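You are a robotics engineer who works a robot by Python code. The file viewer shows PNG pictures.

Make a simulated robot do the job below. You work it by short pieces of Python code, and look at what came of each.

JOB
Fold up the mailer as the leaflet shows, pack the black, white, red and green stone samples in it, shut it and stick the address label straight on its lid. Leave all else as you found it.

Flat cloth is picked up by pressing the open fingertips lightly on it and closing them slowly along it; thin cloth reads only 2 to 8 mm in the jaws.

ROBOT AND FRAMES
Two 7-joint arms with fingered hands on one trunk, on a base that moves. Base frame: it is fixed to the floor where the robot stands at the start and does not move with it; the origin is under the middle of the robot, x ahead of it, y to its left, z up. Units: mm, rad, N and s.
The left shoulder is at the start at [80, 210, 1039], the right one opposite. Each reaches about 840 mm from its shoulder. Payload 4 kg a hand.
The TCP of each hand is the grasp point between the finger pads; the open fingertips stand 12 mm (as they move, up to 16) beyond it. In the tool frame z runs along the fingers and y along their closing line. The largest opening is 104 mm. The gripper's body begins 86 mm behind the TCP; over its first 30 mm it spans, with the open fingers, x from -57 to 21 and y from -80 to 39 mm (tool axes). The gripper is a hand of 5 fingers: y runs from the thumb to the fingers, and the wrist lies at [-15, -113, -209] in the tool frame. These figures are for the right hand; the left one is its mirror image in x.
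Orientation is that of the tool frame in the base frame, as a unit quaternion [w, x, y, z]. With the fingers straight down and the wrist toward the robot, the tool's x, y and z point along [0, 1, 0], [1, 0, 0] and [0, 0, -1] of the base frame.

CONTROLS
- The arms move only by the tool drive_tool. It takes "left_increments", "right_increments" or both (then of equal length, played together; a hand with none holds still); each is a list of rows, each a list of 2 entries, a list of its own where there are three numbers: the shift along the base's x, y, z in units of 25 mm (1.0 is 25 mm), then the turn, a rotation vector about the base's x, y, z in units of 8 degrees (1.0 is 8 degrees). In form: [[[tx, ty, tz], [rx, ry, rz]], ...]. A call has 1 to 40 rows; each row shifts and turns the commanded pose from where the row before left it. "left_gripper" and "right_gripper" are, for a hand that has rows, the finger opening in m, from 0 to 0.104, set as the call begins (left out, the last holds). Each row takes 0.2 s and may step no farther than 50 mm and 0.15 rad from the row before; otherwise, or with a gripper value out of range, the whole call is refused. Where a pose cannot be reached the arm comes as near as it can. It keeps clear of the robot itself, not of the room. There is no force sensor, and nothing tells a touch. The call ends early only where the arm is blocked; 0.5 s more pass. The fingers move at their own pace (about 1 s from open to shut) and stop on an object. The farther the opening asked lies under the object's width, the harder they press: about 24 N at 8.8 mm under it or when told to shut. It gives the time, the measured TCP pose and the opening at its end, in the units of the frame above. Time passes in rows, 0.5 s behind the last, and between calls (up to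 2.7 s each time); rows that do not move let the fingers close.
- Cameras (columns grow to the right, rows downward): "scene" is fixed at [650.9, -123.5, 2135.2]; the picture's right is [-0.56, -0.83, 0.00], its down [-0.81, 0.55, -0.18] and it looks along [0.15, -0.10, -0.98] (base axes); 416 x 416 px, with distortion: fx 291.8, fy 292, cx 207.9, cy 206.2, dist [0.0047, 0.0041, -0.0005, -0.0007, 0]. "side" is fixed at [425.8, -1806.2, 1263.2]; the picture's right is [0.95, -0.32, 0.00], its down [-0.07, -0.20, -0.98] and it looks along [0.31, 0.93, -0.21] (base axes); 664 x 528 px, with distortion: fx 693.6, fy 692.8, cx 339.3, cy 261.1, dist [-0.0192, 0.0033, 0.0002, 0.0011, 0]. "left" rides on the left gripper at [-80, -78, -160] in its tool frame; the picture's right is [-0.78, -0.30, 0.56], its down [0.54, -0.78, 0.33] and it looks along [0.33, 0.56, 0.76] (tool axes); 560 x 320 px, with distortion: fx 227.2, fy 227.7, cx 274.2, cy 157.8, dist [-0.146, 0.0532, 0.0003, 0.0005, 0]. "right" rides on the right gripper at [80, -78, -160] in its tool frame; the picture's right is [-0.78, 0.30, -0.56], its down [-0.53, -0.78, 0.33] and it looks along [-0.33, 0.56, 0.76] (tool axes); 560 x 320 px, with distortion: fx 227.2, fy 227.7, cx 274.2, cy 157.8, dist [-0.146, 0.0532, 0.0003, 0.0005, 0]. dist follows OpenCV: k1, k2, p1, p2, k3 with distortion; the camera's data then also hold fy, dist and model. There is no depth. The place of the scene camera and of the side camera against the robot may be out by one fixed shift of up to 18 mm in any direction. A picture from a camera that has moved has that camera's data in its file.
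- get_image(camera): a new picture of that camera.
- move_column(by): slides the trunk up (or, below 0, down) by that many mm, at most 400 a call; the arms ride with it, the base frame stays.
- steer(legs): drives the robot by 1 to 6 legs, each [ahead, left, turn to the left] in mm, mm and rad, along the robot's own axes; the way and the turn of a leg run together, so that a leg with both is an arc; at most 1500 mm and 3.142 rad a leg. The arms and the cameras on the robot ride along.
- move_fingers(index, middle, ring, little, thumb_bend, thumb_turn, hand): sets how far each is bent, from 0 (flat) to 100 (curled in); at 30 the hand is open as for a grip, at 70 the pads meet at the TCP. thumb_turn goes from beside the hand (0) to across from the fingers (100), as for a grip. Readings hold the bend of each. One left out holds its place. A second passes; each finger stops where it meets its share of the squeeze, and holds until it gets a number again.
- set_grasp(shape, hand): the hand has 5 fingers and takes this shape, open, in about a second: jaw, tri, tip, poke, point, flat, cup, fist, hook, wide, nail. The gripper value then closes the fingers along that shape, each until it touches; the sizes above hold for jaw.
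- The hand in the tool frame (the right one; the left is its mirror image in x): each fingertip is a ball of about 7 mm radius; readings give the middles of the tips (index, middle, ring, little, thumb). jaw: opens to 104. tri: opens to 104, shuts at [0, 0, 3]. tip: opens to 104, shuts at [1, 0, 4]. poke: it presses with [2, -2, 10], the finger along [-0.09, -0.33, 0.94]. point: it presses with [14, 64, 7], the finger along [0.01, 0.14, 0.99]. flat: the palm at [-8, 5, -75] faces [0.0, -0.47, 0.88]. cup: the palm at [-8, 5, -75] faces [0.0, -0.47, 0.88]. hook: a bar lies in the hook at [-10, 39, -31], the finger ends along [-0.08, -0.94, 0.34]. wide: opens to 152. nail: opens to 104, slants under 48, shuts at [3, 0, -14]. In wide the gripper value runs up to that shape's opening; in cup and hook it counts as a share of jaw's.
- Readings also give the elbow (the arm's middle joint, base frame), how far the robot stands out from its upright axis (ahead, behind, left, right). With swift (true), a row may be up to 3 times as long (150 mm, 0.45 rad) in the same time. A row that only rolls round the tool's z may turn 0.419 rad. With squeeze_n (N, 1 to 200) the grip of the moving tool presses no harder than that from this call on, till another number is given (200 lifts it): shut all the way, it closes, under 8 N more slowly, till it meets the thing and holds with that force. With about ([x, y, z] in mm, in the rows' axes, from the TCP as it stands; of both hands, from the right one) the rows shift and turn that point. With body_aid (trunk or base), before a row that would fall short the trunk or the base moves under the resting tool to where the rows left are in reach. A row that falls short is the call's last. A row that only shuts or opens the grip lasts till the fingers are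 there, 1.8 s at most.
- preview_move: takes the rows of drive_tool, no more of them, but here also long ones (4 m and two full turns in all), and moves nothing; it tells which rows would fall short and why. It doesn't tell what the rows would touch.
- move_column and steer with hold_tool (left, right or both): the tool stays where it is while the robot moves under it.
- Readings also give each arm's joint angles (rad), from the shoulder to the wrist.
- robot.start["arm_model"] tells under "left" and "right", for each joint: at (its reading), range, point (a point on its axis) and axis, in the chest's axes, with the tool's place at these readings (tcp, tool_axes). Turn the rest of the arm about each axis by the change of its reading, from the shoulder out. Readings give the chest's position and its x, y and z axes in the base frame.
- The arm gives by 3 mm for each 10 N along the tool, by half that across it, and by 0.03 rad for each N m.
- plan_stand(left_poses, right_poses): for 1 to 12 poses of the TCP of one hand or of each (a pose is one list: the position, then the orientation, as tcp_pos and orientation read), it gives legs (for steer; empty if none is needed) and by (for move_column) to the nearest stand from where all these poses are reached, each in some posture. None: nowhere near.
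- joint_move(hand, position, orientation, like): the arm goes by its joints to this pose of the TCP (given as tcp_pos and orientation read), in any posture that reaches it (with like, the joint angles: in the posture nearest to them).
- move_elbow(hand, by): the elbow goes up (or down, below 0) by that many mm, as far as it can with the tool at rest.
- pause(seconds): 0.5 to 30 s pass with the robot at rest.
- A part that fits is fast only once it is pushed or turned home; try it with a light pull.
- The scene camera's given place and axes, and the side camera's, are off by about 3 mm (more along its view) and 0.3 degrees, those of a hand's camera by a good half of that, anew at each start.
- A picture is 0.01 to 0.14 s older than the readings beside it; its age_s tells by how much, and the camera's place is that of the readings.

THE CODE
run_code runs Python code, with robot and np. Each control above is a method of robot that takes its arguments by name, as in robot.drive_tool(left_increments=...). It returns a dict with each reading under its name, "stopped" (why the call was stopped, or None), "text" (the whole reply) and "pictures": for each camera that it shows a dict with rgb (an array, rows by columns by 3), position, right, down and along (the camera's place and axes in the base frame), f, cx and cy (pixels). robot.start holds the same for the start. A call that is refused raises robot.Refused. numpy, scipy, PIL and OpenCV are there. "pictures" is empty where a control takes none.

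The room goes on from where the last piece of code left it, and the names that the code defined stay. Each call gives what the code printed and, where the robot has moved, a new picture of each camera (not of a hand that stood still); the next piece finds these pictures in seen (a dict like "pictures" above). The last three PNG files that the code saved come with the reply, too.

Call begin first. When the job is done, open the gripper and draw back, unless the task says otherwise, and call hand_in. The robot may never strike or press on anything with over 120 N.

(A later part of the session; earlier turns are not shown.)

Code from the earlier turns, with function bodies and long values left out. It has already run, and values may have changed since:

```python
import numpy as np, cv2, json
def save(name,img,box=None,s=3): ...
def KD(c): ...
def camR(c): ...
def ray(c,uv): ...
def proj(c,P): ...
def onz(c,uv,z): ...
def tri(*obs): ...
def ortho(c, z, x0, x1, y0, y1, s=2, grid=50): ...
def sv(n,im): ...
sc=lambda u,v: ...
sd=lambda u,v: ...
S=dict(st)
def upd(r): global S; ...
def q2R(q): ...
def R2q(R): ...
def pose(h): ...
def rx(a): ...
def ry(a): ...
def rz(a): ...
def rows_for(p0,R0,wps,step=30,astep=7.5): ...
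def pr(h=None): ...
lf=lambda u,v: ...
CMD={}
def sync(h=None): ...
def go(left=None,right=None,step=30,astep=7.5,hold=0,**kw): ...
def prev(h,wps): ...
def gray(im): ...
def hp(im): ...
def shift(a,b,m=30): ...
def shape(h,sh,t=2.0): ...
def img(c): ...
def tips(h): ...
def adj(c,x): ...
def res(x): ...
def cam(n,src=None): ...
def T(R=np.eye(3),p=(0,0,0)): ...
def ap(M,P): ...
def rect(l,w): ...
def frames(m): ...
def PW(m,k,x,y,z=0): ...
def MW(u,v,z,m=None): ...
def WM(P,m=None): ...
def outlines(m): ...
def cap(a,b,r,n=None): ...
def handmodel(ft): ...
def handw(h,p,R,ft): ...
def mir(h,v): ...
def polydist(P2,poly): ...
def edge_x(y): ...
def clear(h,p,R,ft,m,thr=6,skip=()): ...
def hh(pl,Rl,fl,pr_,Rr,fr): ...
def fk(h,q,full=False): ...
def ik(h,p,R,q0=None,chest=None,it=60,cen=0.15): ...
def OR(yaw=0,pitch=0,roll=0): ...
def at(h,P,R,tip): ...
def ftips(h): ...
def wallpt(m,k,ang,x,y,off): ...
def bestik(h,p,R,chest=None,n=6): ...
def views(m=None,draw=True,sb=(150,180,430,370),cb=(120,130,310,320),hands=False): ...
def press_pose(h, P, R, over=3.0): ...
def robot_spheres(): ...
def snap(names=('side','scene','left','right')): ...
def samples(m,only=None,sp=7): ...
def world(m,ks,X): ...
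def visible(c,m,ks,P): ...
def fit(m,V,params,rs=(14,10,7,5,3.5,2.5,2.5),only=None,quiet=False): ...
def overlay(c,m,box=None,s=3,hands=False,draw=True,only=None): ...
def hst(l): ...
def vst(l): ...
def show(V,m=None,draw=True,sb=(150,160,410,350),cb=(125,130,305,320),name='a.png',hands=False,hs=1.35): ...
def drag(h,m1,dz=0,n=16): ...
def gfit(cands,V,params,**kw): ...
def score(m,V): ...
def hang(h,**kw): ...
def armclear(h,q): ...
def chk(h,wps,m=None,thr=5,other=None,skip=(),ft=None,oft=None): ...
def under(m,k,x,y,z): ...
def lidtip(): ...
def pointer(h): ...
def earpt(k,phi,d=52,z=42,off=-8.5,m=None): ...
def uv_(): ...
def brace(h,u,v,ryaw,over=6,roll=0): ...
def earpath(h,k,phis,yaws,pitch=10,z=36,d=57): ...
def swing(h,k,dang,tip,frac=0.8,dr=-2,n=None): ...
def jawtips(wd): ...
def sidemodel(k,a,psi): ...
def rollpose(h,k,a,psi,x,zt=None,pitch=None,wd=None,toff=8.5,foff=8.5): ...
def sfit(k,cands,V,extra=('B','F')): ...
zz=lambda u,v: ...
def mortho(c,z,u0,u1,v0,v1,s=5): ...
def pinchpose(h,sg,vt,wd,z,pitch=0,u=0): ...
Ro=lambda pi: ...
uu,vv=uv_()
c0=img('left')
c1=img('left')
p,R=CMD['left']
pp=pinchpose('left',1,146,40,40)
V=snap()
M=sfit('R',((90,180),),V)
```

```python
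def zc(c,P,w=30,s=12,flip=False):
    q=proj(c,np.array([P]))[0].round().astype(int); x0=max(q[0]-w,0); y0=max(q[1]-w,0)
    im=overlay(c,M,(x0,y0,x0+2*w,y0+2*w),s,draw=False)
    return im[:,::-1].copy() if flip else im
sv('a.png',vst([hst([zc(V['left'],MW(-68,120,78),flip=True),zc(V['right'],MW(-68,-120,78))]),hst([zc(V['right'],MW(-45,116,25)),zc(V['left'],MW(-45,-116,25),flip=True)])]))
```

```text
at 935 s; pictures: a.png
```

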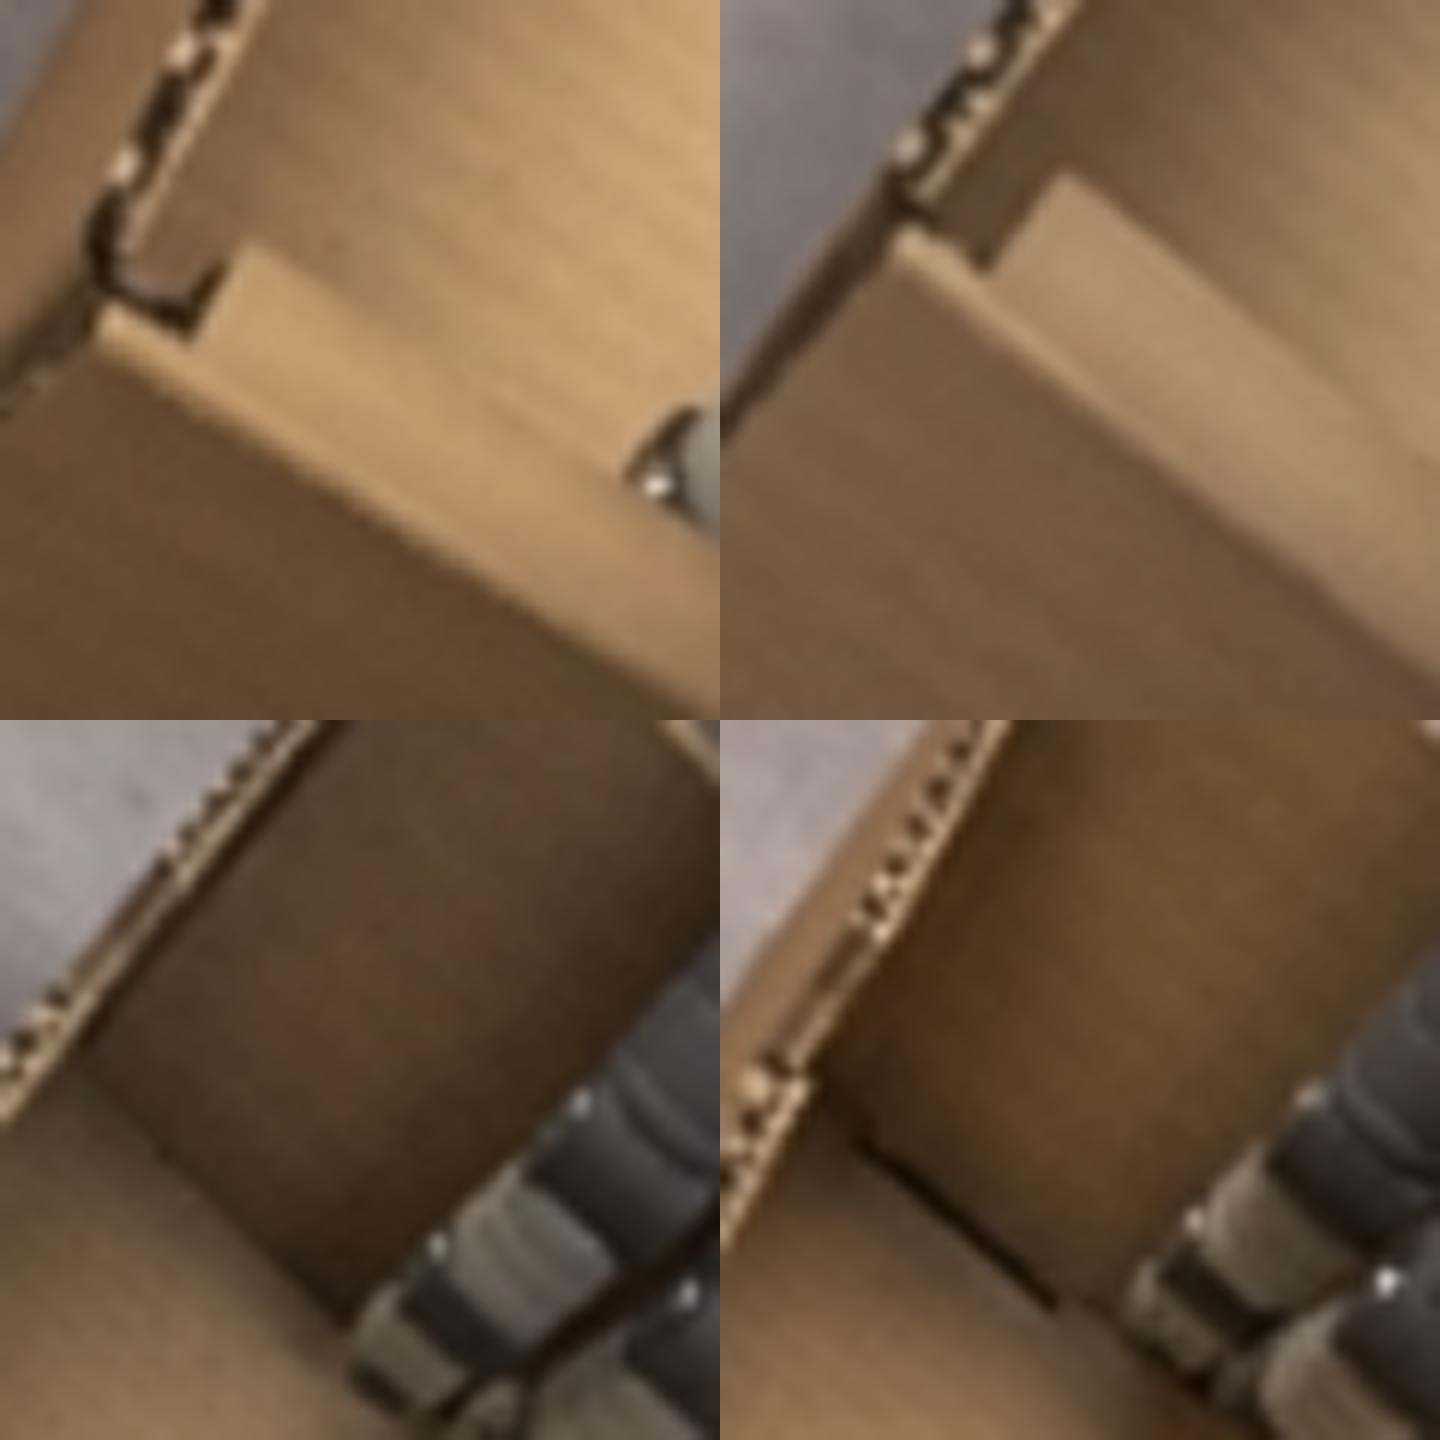

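```python
p,R=CMD['left']; go(left=[(p+[0,0,100],R),(p+[-40,-40,150],R)],step=12)
print(shape('left','poke',2.0).tolist())
V=snap(); M=sfit('R',((90,180),),V); M.update(R=90,R2=90,R3=90)
PT=ftips('left')[0]; res_=[]
for u in (-45,-55,-65):
  for yaw in (-90,-70,-50,-30,-10):
    for pi in (-15,0,15):
      for ro in (-15,0,15):
        R=OR(M['h']+yaw,pi,ro); p,_=at('left',MW(u,-116.5,86),R,PT)
        d=hh(p,R,ftips('left'),*pose('right'),ftips('right')); cl=clear('left',p,R,ftips('left'),M,5,skip=('R','R2','R3','FR'))
        res_.append((round(d[0]),u,yaw,pi,ro,d[1:],cl))
for r_ in sorted(res_,key=lambda r:-r[0])[:5]: print(r_)
for r_ in res_:
    if r_[3]==0 and r_[4]==0: print(r_)
```

```text
left err [-1.7  1.  -0.4] 0.4
[[-1.6, 1.7, 3.8], [9.2, -4.1, -47.4], [24.6, -7.4, -54.9], [37.1, -9.1, -62.3], [-6.3, -3.3, -41.1]]
best 0.843 {'x': 720.7, 'y': -54.9, 'h': -1.4, 'R': 90.6, 'R3': 91.2, 'B': 87.2, 'F': 90.5}
psi 181.2
(18, -65, -90, 15, 15, ('little_p', 'palm'), {})
(16, -65, -70, 15, 15, ('ring_p', 'palm'), {})
(16, -65, -50, 15, 15, ('ring_p', 'palm'), {})
(13, -65, -30, 15, 15, ('middle_p', 'palm'), {})
(12, -65, -90, 0, 15, ('little_p', 'palm'), {})
(-17, -45, -90, 0, 0, ('ring_p', 'palm'), {})
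(-14, -45, -70, 0, 0, ('ring_p', 'palm'), {})
(-19, -45, -50, 0, 0, ('middle_p', 'palm'), {})
(-14, -45, -30, 0, 0, ('middle_p', 'palm'), {})
(-12, -45, -10, 0, 0, ('index_m', 'palm'), {})
(-7, -55, -90, 0, 0, ('ring_p', 'palm'), {})
(-12, -55, -70, 0, 0, ('ring_p', 'palm'), {})
(-10, -55, -50, 0, 0, ('middle_p', 'palm'), {})
(-12, -55, -30, 0, 0, ('middle_p', 'palm'), {})
(-8, -55, -10, 0, 0, ('middle_p', 'palm'), {})
(-3, -65, -90, 0, 0, ('little_p', 'palm'), {})
(-4, -65, -70, 0, 0, ('ring_p', 'palm'), {})
(-4, -65, -50, 0, 0, ('ring_p', 'palm'), {})
(-4, -65, -30, 0, 0, ('middle_p', 'palm'), {})
(-2, -65, -10, 0, 0, ('middle_p', 'palm'), {})
at 942 s; pictures: scene, left, side
```

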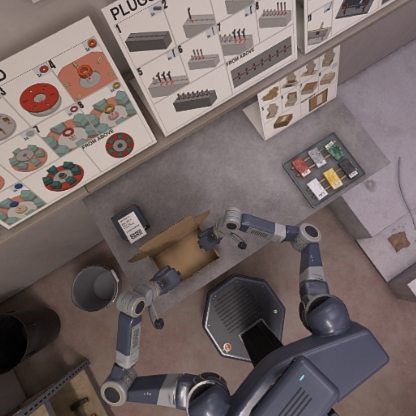

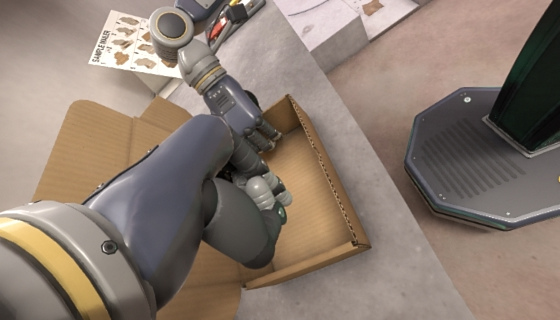

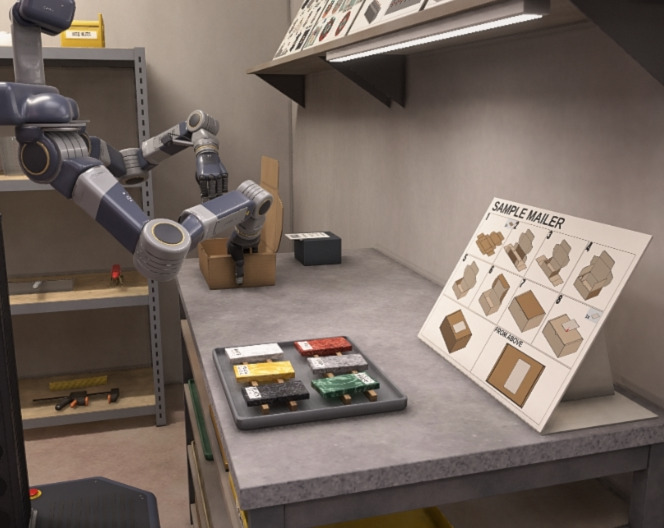

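```python
Rp=OR(M['h']-75,20,15); PT=ftips('left')[0]
w=[at('left',MW(-66,-60,140),Rp,PT),at('left',MW(-63,-112,110),Rp,PT),at('left',MW(-63,-116.5,94),Rp,PT),at('left',MW(-63,-116.5,84),Rp,PT)]
chk('left',w,thr=5); print(prev('left',w))
go(left=w[:2],step=15); sync('left'); go(left=w[2:3],step=5); print(WM(tips('left'))[0])
V=snap(); M=gfit([M],V,['x','y','h'],rs=(7,5,3.5,2.5)); print(WM(tips('left'))[0])
sv('a.png',hst([zc(V['left'],MW(-63,-117,80),45,8),zc(V['right'],MW(-63,-117,80),45,8)]))
```

```text
0 [ 653. -110.  994.] ik 0.0 0.5 arm 150 hh 49 {}
1 [ 655. -162.  964.] ik 0.0 0.57 arm 120 hh (22.6, 'index', 'palm') {}
2 [ 655. -167.  948.] ik 0.0 0.59 arm 113 hh (21.1, 'ring_p', 'palm') {}
3 [ 655. -167.  938.] ik 0.0 0.6 arm 110 hh (15.3, 'ring_p', 'palm') {'FR:index': 2.4, 'R:index': 0.2, 'R2:index': -3.0, 'R3:index': -3.0}
every row is in reach
left fingertips at the last pose, as now bent (base frame): [[653.0, -169.0, 936.0], [647.0, -148.0, 982.0], [659.0, -140.0, 993.0], [668.0, -133.0, 1002.0], [635.0, -154.0, 973.0]]
left err [-1.  -1.   0.8] 0.4
left err [-1.6  0.4 -0.3] 0.3
[ -64.5 -116.1   93.7]
best 0.842 {'x': 721.8, 'y': -58.5, 'h': -1.7}
[ -65.2 -112.9   93.7]
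at 947 s; pictures: scene, left, side, a.png
```

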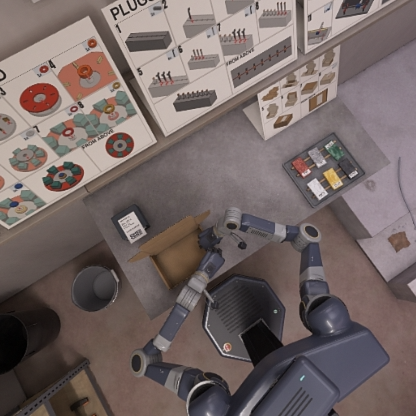

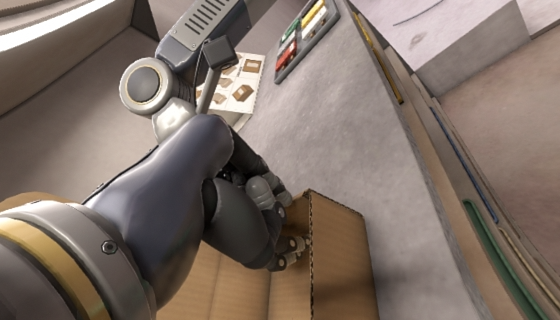

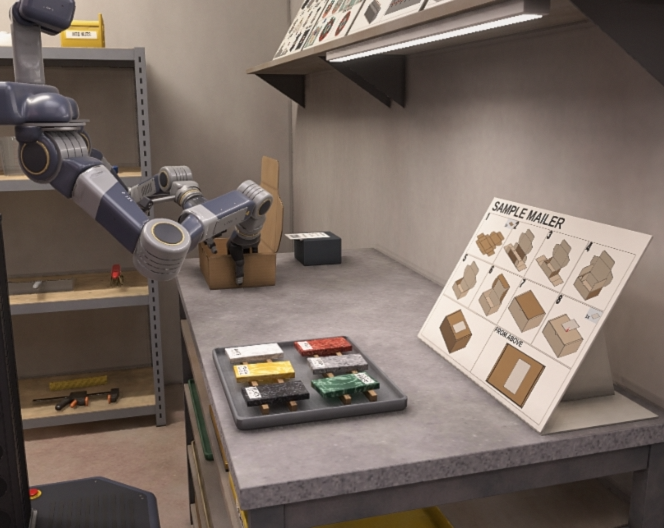

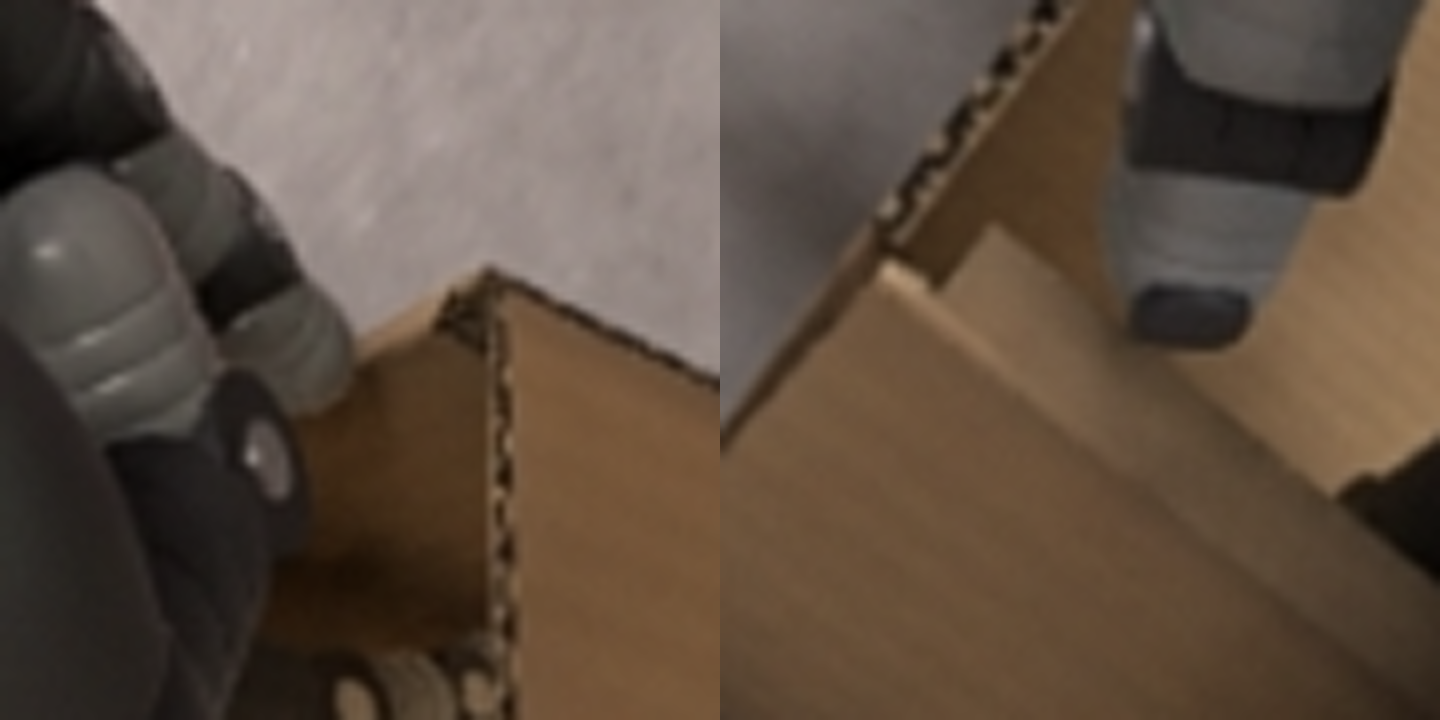

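```python
def zpix(c,P,w,s,uv):
    q=proj(c,np.array([P]))[0].round().astype(int); x0=max(q[0]-w,0); y0=max(q[1]-w,0)
    return (x0+(uv[0]+.5)/s-.5,y0+(uv[1]+.5)/s-.5)
P0=MW(-63,-117,80)
for a,b in (((432,326),(270,228)),((490,268),(166,266))):
    r=tri((V['left'],zpix(V['left'],P0,45,8,a)),(V['right'],zpix(V['right'],P0,45,8,b))); print(r, WM(r[0] if isinstance(r,tuple) else r))
r=tri((V['left'],zpix(V['left'],P0,45,8,(298,358))),(V['right'],zpix(V['right'],P0,45,8,(478,265)))); print('tip',WM(r[0] if isinstance(r,tuple) else r))
```

```text
(array([ 643.3, -171.3,  932.4]), [1.0, 1.0]) [ -75.1 -115.1   81.4]
(array([ 638.5, -177.3,  928.8]), [1.8, 1.8]) [ -79.7 -121.2   77.8]
tip [ -62.7 -113.1   90. ]
at 947 s; pictures: none, as the robot has not moved
```

```python
uu,vv=uv_(); p,R=CMD['left']; p=p-vv*4.0
go(left=(p,R),step=3); print(WM(tips('left'))[0])
for dz in (6,10,14,17):
    go(left=(p-[0,0,dz],R),step=2); print(dz,WM(tips('left'))[0],S['left_fingertips'][0],S['right_grip_width'])
c0=img('right')
go(right=pinchpose('right',-1,134,30,16)+(5,),right_gripper=0.03,squeeze_n=24,hold=5); print(S['right_grip_width'],WM(tips('right'))[[0,1,2,4]].round(1).tolist(),WM(tips('left'))[0])
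c1=img('right'); c2=img('left')
sv('a.png',hst([zc(c0,P0,45,6),zc(c1,P0,45,6),zc(c2,MW(-50,-110,40),45,6)]))
```

```text
[ -63.6 -116.1   93.6]
left err [-0.4  1.   1.4] 0.3
6 [ -64.1 -116.3   89.4] [-1.6, 1.7, 3.8] 6.8
left err [-0.8 -0.2  3.2] 0.6
10 [ -65.5 -116.3   86.9] [-2.3, 0.3, 3.4] 6.8
left err [ 0.2 -0.4  6.3] 0.8
14 [ -64.1 -117.2   87. ] [-1.9, 1.4, 2.8] 6.8
left err [-1.6 -1.6  8.6] 1.0
17 [ -65.  -118.8   86.4] [-1.2, 1.9, 3.1] 6.8
right err [0.7 0.8 1.7] 0.7
30.9 [[-15.7, -89.2, 16.9], [1.4, -88.9, 17.4], [18.5, -87.6, 20.9], [-9.1, -133.9, 18.2]] [ -65.9 -117.7   85.3]
at 953 s; pictures: scene, right, left, side, a.png
```

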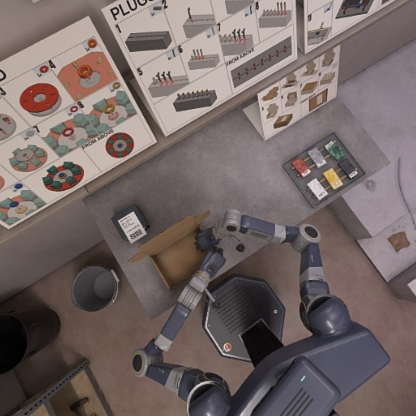

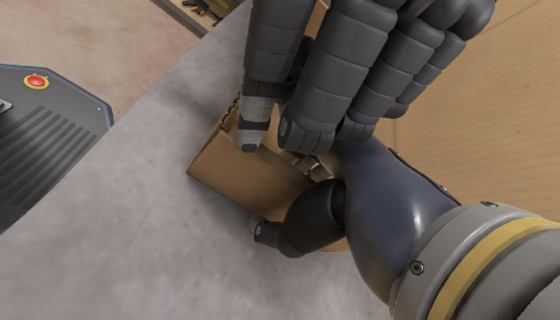

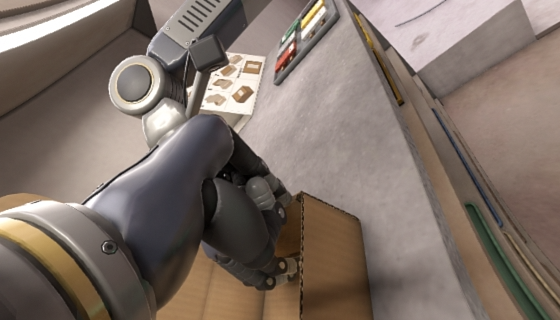

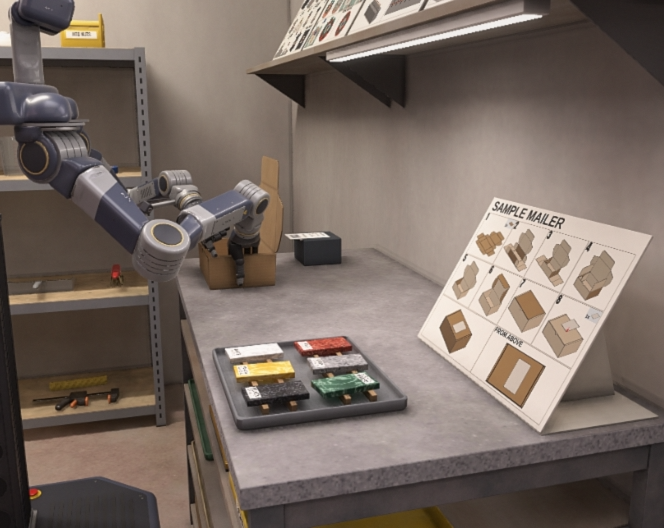

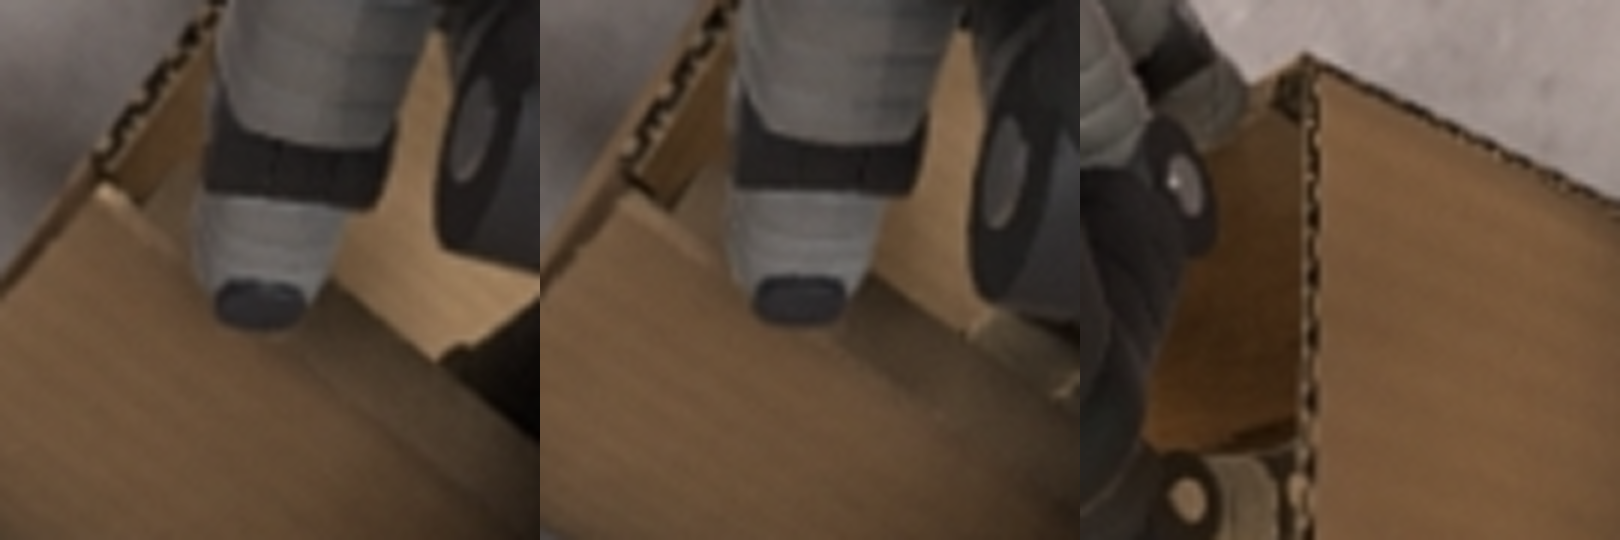

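```python
upd(robot.pause(seconds=2))
p,R=CMD['left']; go(left=[(p+[0,0,14],R)],step=2); go(left=[(p+[0,0,35],R),(p+[0,0,60]+vv*50,R),(MW(-5,0,50)+[0,0,50],OR(M['h']-88,0)),(MW(-5,10,45),OR(M['h']-88,0))],step=12)
V=snap(); M=gfit([M],V,['x','y','h'],rs=(7,5,3.5,2.5))
sv('a.png',hst([zc(V['left'],MW(-40,-110,25),50,8),zc(V['right'],P0,50,8)]))
```

```text
best 0.814 {'x': 722.0, 'y': -55.4, 'h': -2.1}
at 962 s; pictures: scene, left, side, a.png
```

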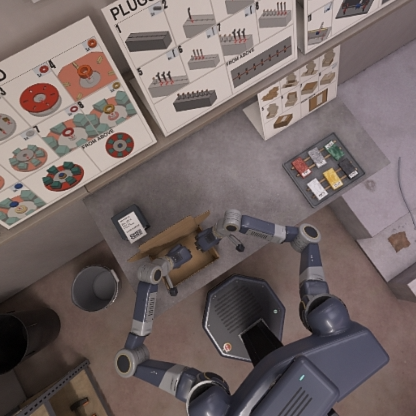

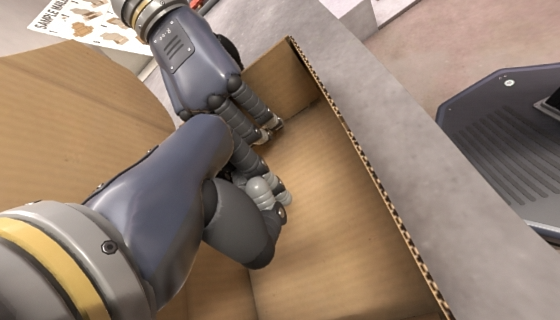

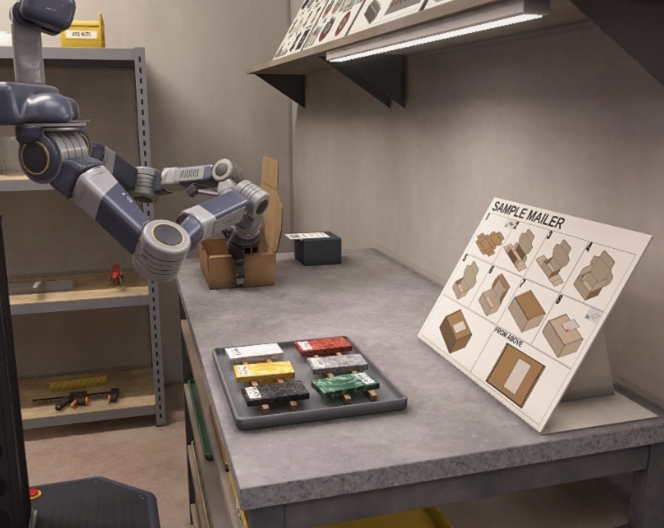

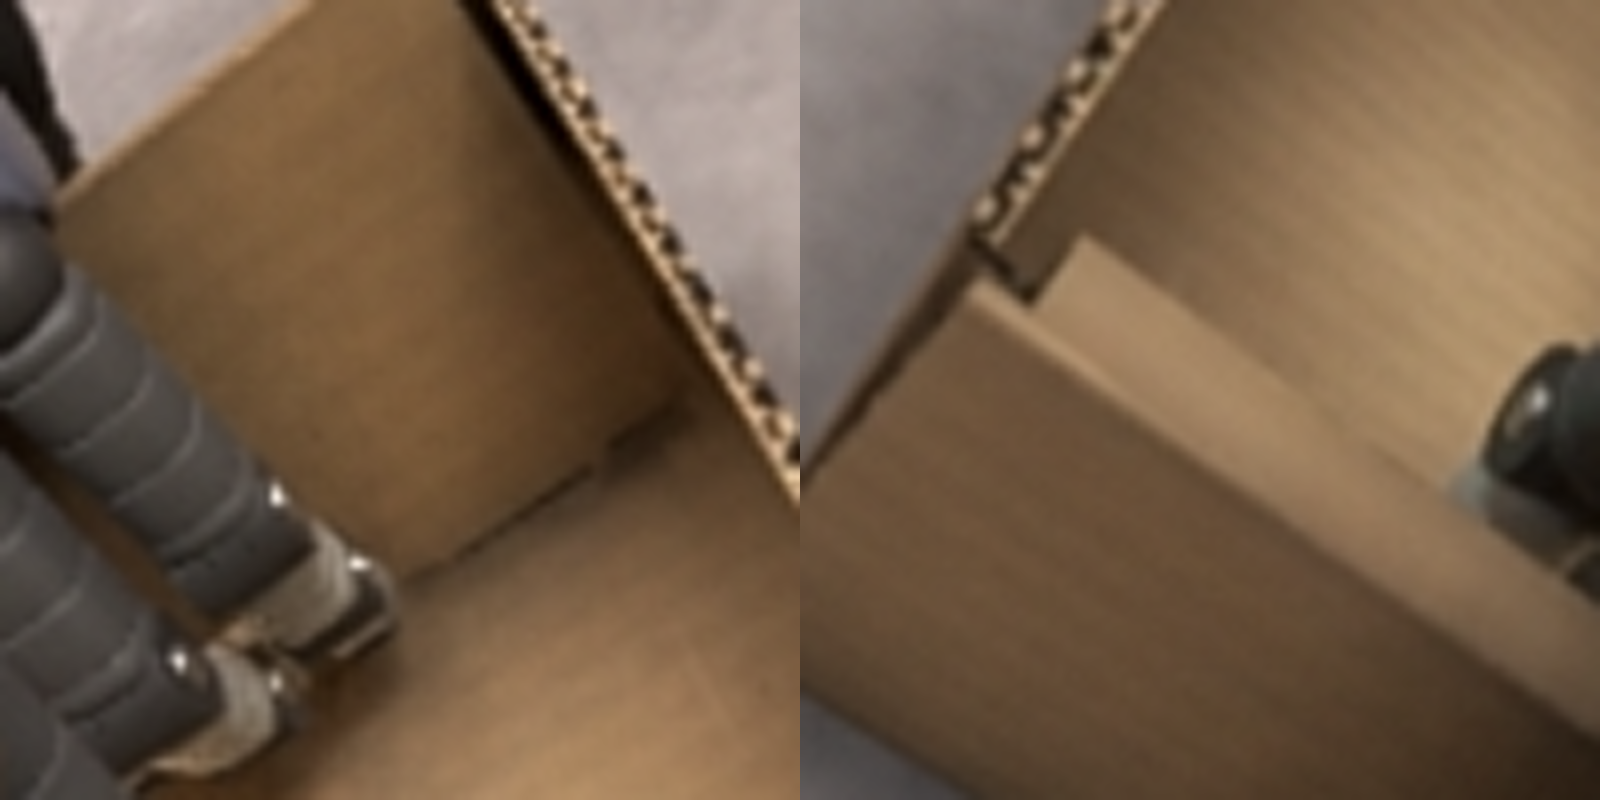

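```python
Mx=dict(M,x=721.8,y=-57.5,h=-1.7)
def mark(c,P,w,s,pts):
    im=zc(c,P,w,s); q=proj(c,np.array([P]))[0].round().astype(int); x0=max(q[0]-w,0); y0=max(q[1]-w,0)
    for Q,col in pts:
        for a in (proj(c,np.array(Q))-[x0,y0]+.5)*s-.5: cv2.circle(im,(int(a[0]),int(a[1])),2,col,-1)
    return im
L=lambda v,m:[MW(u,v,2.5,m) for u in (-72,-60,-45,-30)]
sv('a.png',hst([mark(c2,MW(-50,-110,15),28,14,[(L(-113,Mx),(0,255,0)),(L(-97,Mx),(255,0,0))]),mark(V['left'],MW(-50,-110,15),28,14,[(L(-113,M),(0,255,0)),(L(-97,M),(255,0,0))])]))
```

```text
at 962 s; pictures: a.png
```

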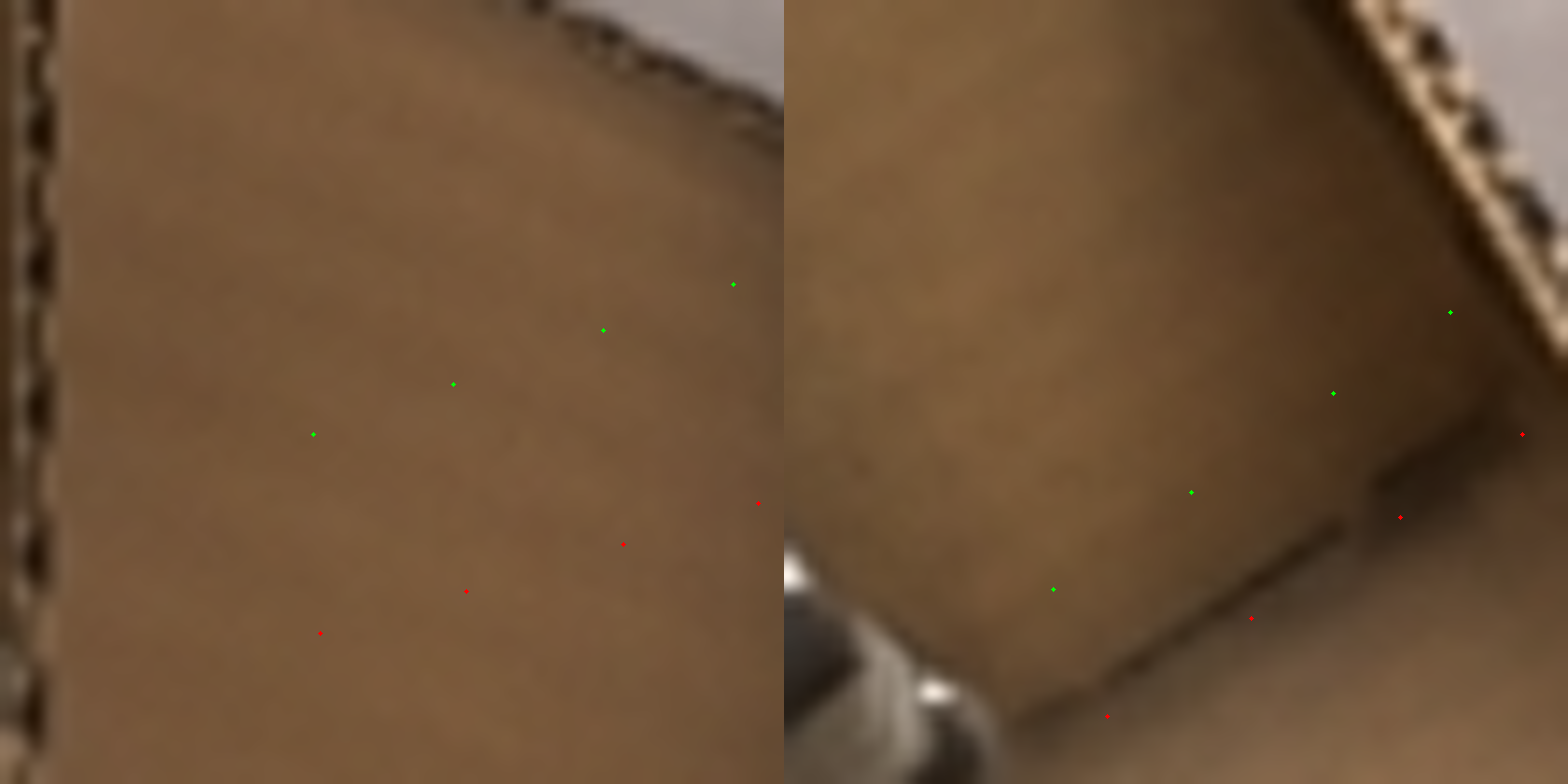

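```python
L=lambda v,m:[MW(u,v,2.5,m) for u in (-15,0,15,30,45,60,72)]
sv('a.png',hst([mark(c2,MW(20,-110,15),40,14,[(L(-113,Mx),(0,255,0)),(L(-97,Mx),(255,0,0))])]))
```

```text
at 962 s; pictures: a.png
```

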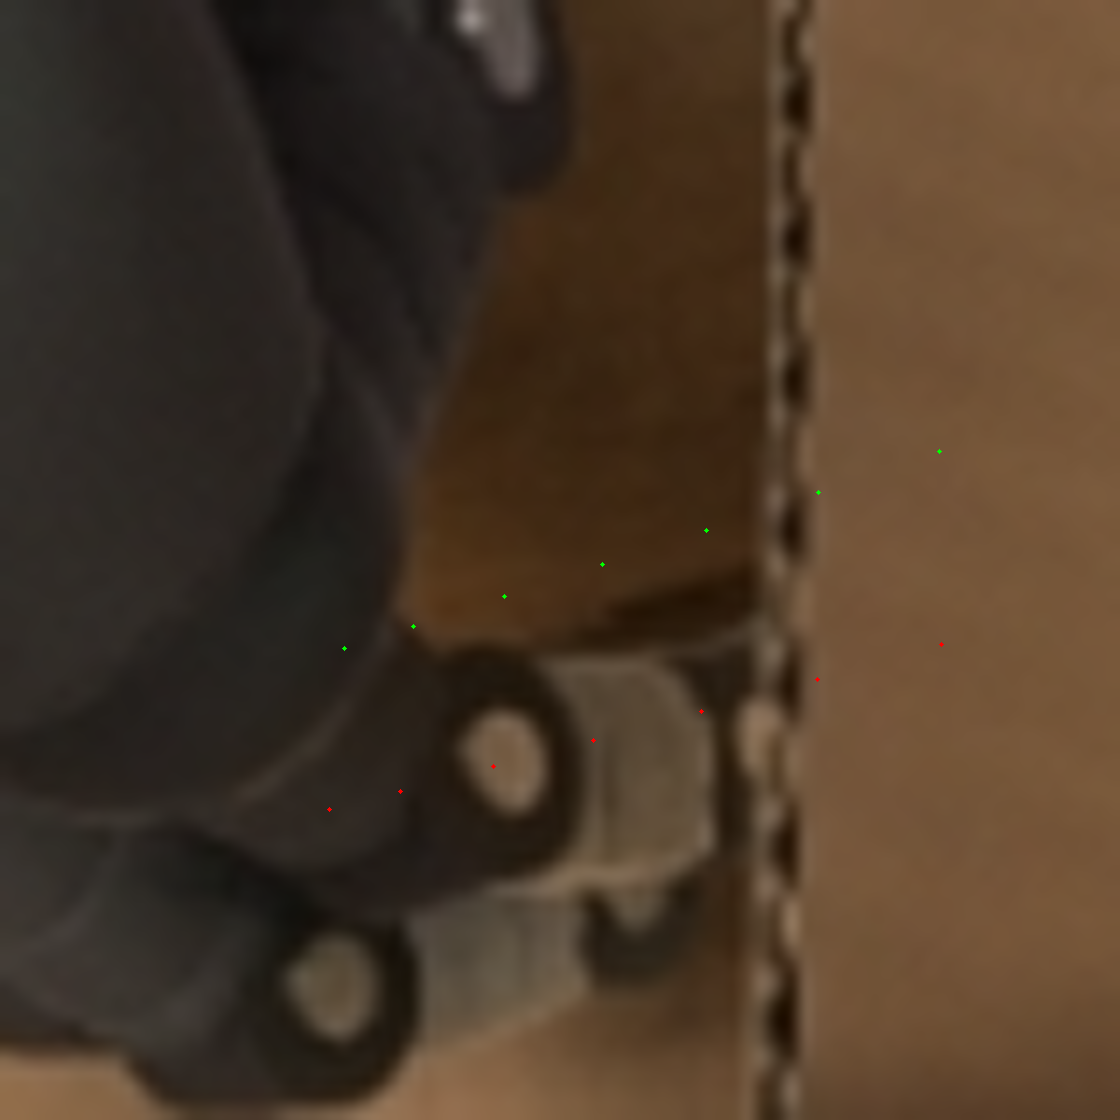

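```python
c0=img('left'); print(WM(tips('right'))[[0,1,2,4]].round(1).tolist())
go(right=pinchpose('right',-1,134,44,16)+(4,),right_gripper=0.044,hold=8); print(WM(tips('right'))[[0,1,2,4]].round(1).tolist())
c1=img('left')
L=lambda v,m:[MW(u,v,2.5,m) for u in (-72,-60,-45,-30)]
sv('a.png',hst([mark(c,MW(-35,-105,15),36,10,[(L(-113,M),(0,255,0)),(L(-97,M),(255,0,0))]) for c in (c0,c1)]))
```

```text
[[-15.4, -93.5, 16.9], [1.7, -93.0, 17.4], [18.8, -91.6, 20.9], [-8.4, -138.1, 18.2]]
[[-15.0, -76.6, 16.5], [0.9, -76.0, 15.9], [17.8, -74.8, 20.0], [-9.4, -135.5, 17.0]]
at 965 s; pictures: scene, right, side, a.png
```

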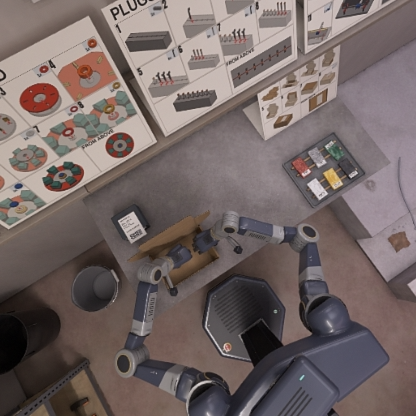

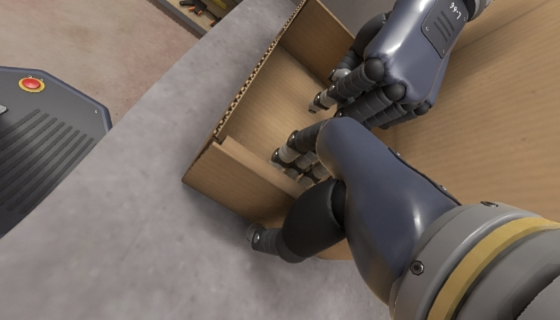

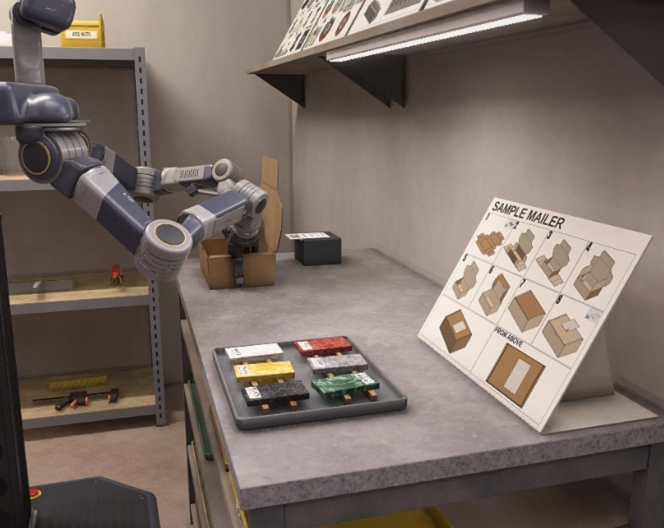

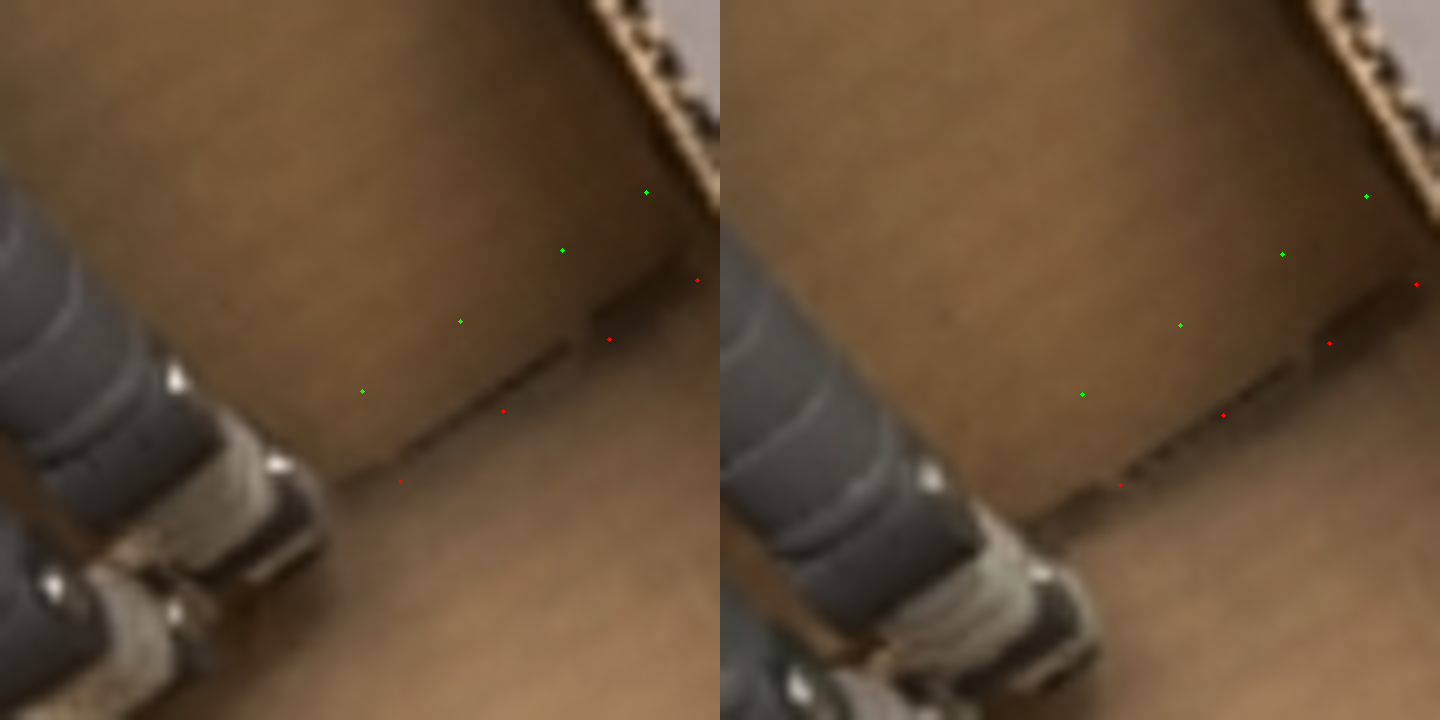

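```python
go(right=pinchpose('right',-1,138,64,18)+(4,),right_gripper=0.064,hold=8); print(WM(tips('right'))[[0,1,2,4]].round(1).tolist())
c0=img('left'); upd(robot.pause(seconds=5)); c1=img('left')
sv('a.png',hst([mark(c,MW(-35,-100,20),45,8,[(L(-113,M),(0,255,0)),(L(-97,M),(255,0,0))]) for c in (c0,c1)]))
V=snap(); M=sfit('R',((87,160),(87,150),(86,140)),V)
```

```text
right err [0.6 1.4 0.2] 0.7
[[-15.9, -58.8, 17.5], [1.2, -57.9, 17.1], [18.3, -58.3, 21.1], [-8.9, -138.4, 18.6]]
best 0.843 {'x': 722.1, 'y': -52.6, 'h': -2.4, 'R': 89.5, 'R3': 88.2, 'B': 87.0, 'F': 89.1}
psi 163.2
at 972 s; pictures: scene, right, side, a.png
```

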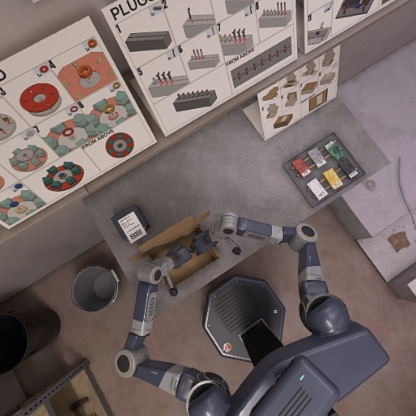

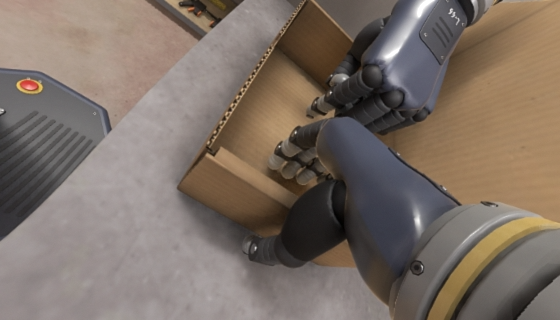

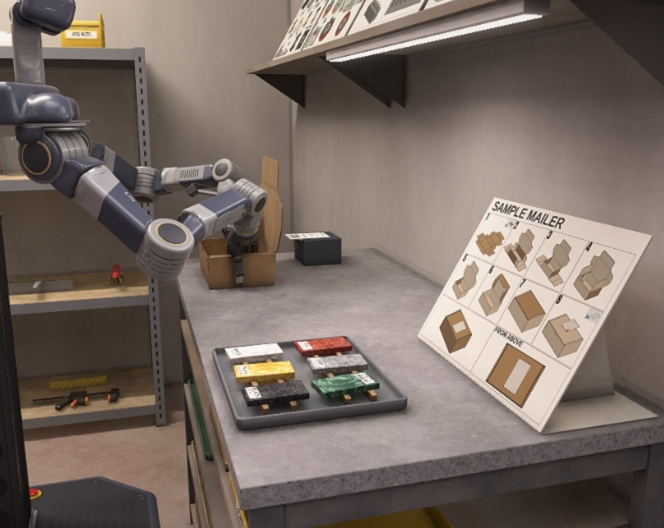

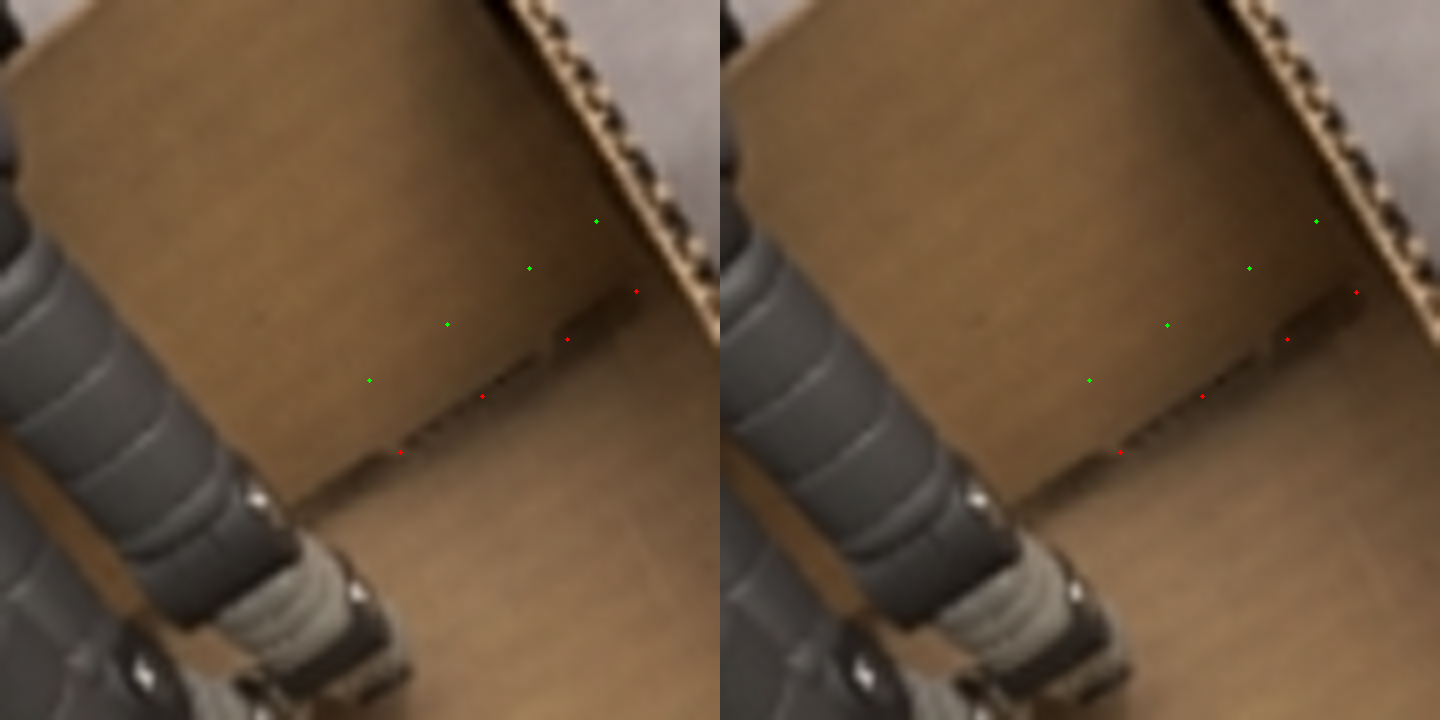

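```python
go(right=pinchpose('right',-1,134,40,24)+(4,),right_gripper=0.04,hold=2)
for wd,z in ((30,23),(20,21),(9,19)):
    go(right=pinchpose('right',-1,131,max(wd,10),z)+(4,),right_gripper=wd/1000,hold=1); print(wd,S['right_grip_width'],WM(tips('right'))[[0,1,2,4]].round(1).tolist())
go(right=pinchpose('right',-1,131,10,17)+(3,),right_gripper=0.0,hold=6); print(S['right_grip_width'],WM(tips('right'))[[0,1,2,4]].round(1).tolist())
c0=img('left')
go(right=pinchpose('right',-1,137,40,18)+(5,),right_gripper=0.04,hold=8); c1=img('left')
sv('a.png',hst([mark(c,MW(-35,-100,20),45,8,[(L(-113,M),(0,255,0)),(L(-97,M),(255,0,0))]) for c in (c0,c1)]))
```

```text
right err [1.  1.5 0.7] 0.4
right err [0.8 1.3 0.8] 0.4
30 28.8 [[-15.0, -86.3, 23.5], [2.1, -85.1, 23.4], [18.7, -85.0, 27.0], [-9.0, -130.2, 24.2]]
right err [-1.1  1.8 -0.3] 0.4
20 15.8 [[-17.7, -98.8, 20.5], [-1.2, -98.7, 21.8], [17.1, -99.4, 23.1], [-11.0, -122.4, 22.6]]
right err [-0.2  2.5  2.1] 0.3
9 12.4 [[-16.4, -104.5, 22.0], [0.5, -104.6, 22.0], [18.1, -105.1, 24.6], [-11.4, -125.2, 23.0]]
right err [0.2 2.2 4. ] 0.5
9.0 [[-17.2, -106.0, 21.7], [0.3, -106.1, 21.8], [16.9, -107.7, 24.1], [-10.6, -123.9, 24.0]]
at 983 s; pictures: scene, right, side, a.png
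```

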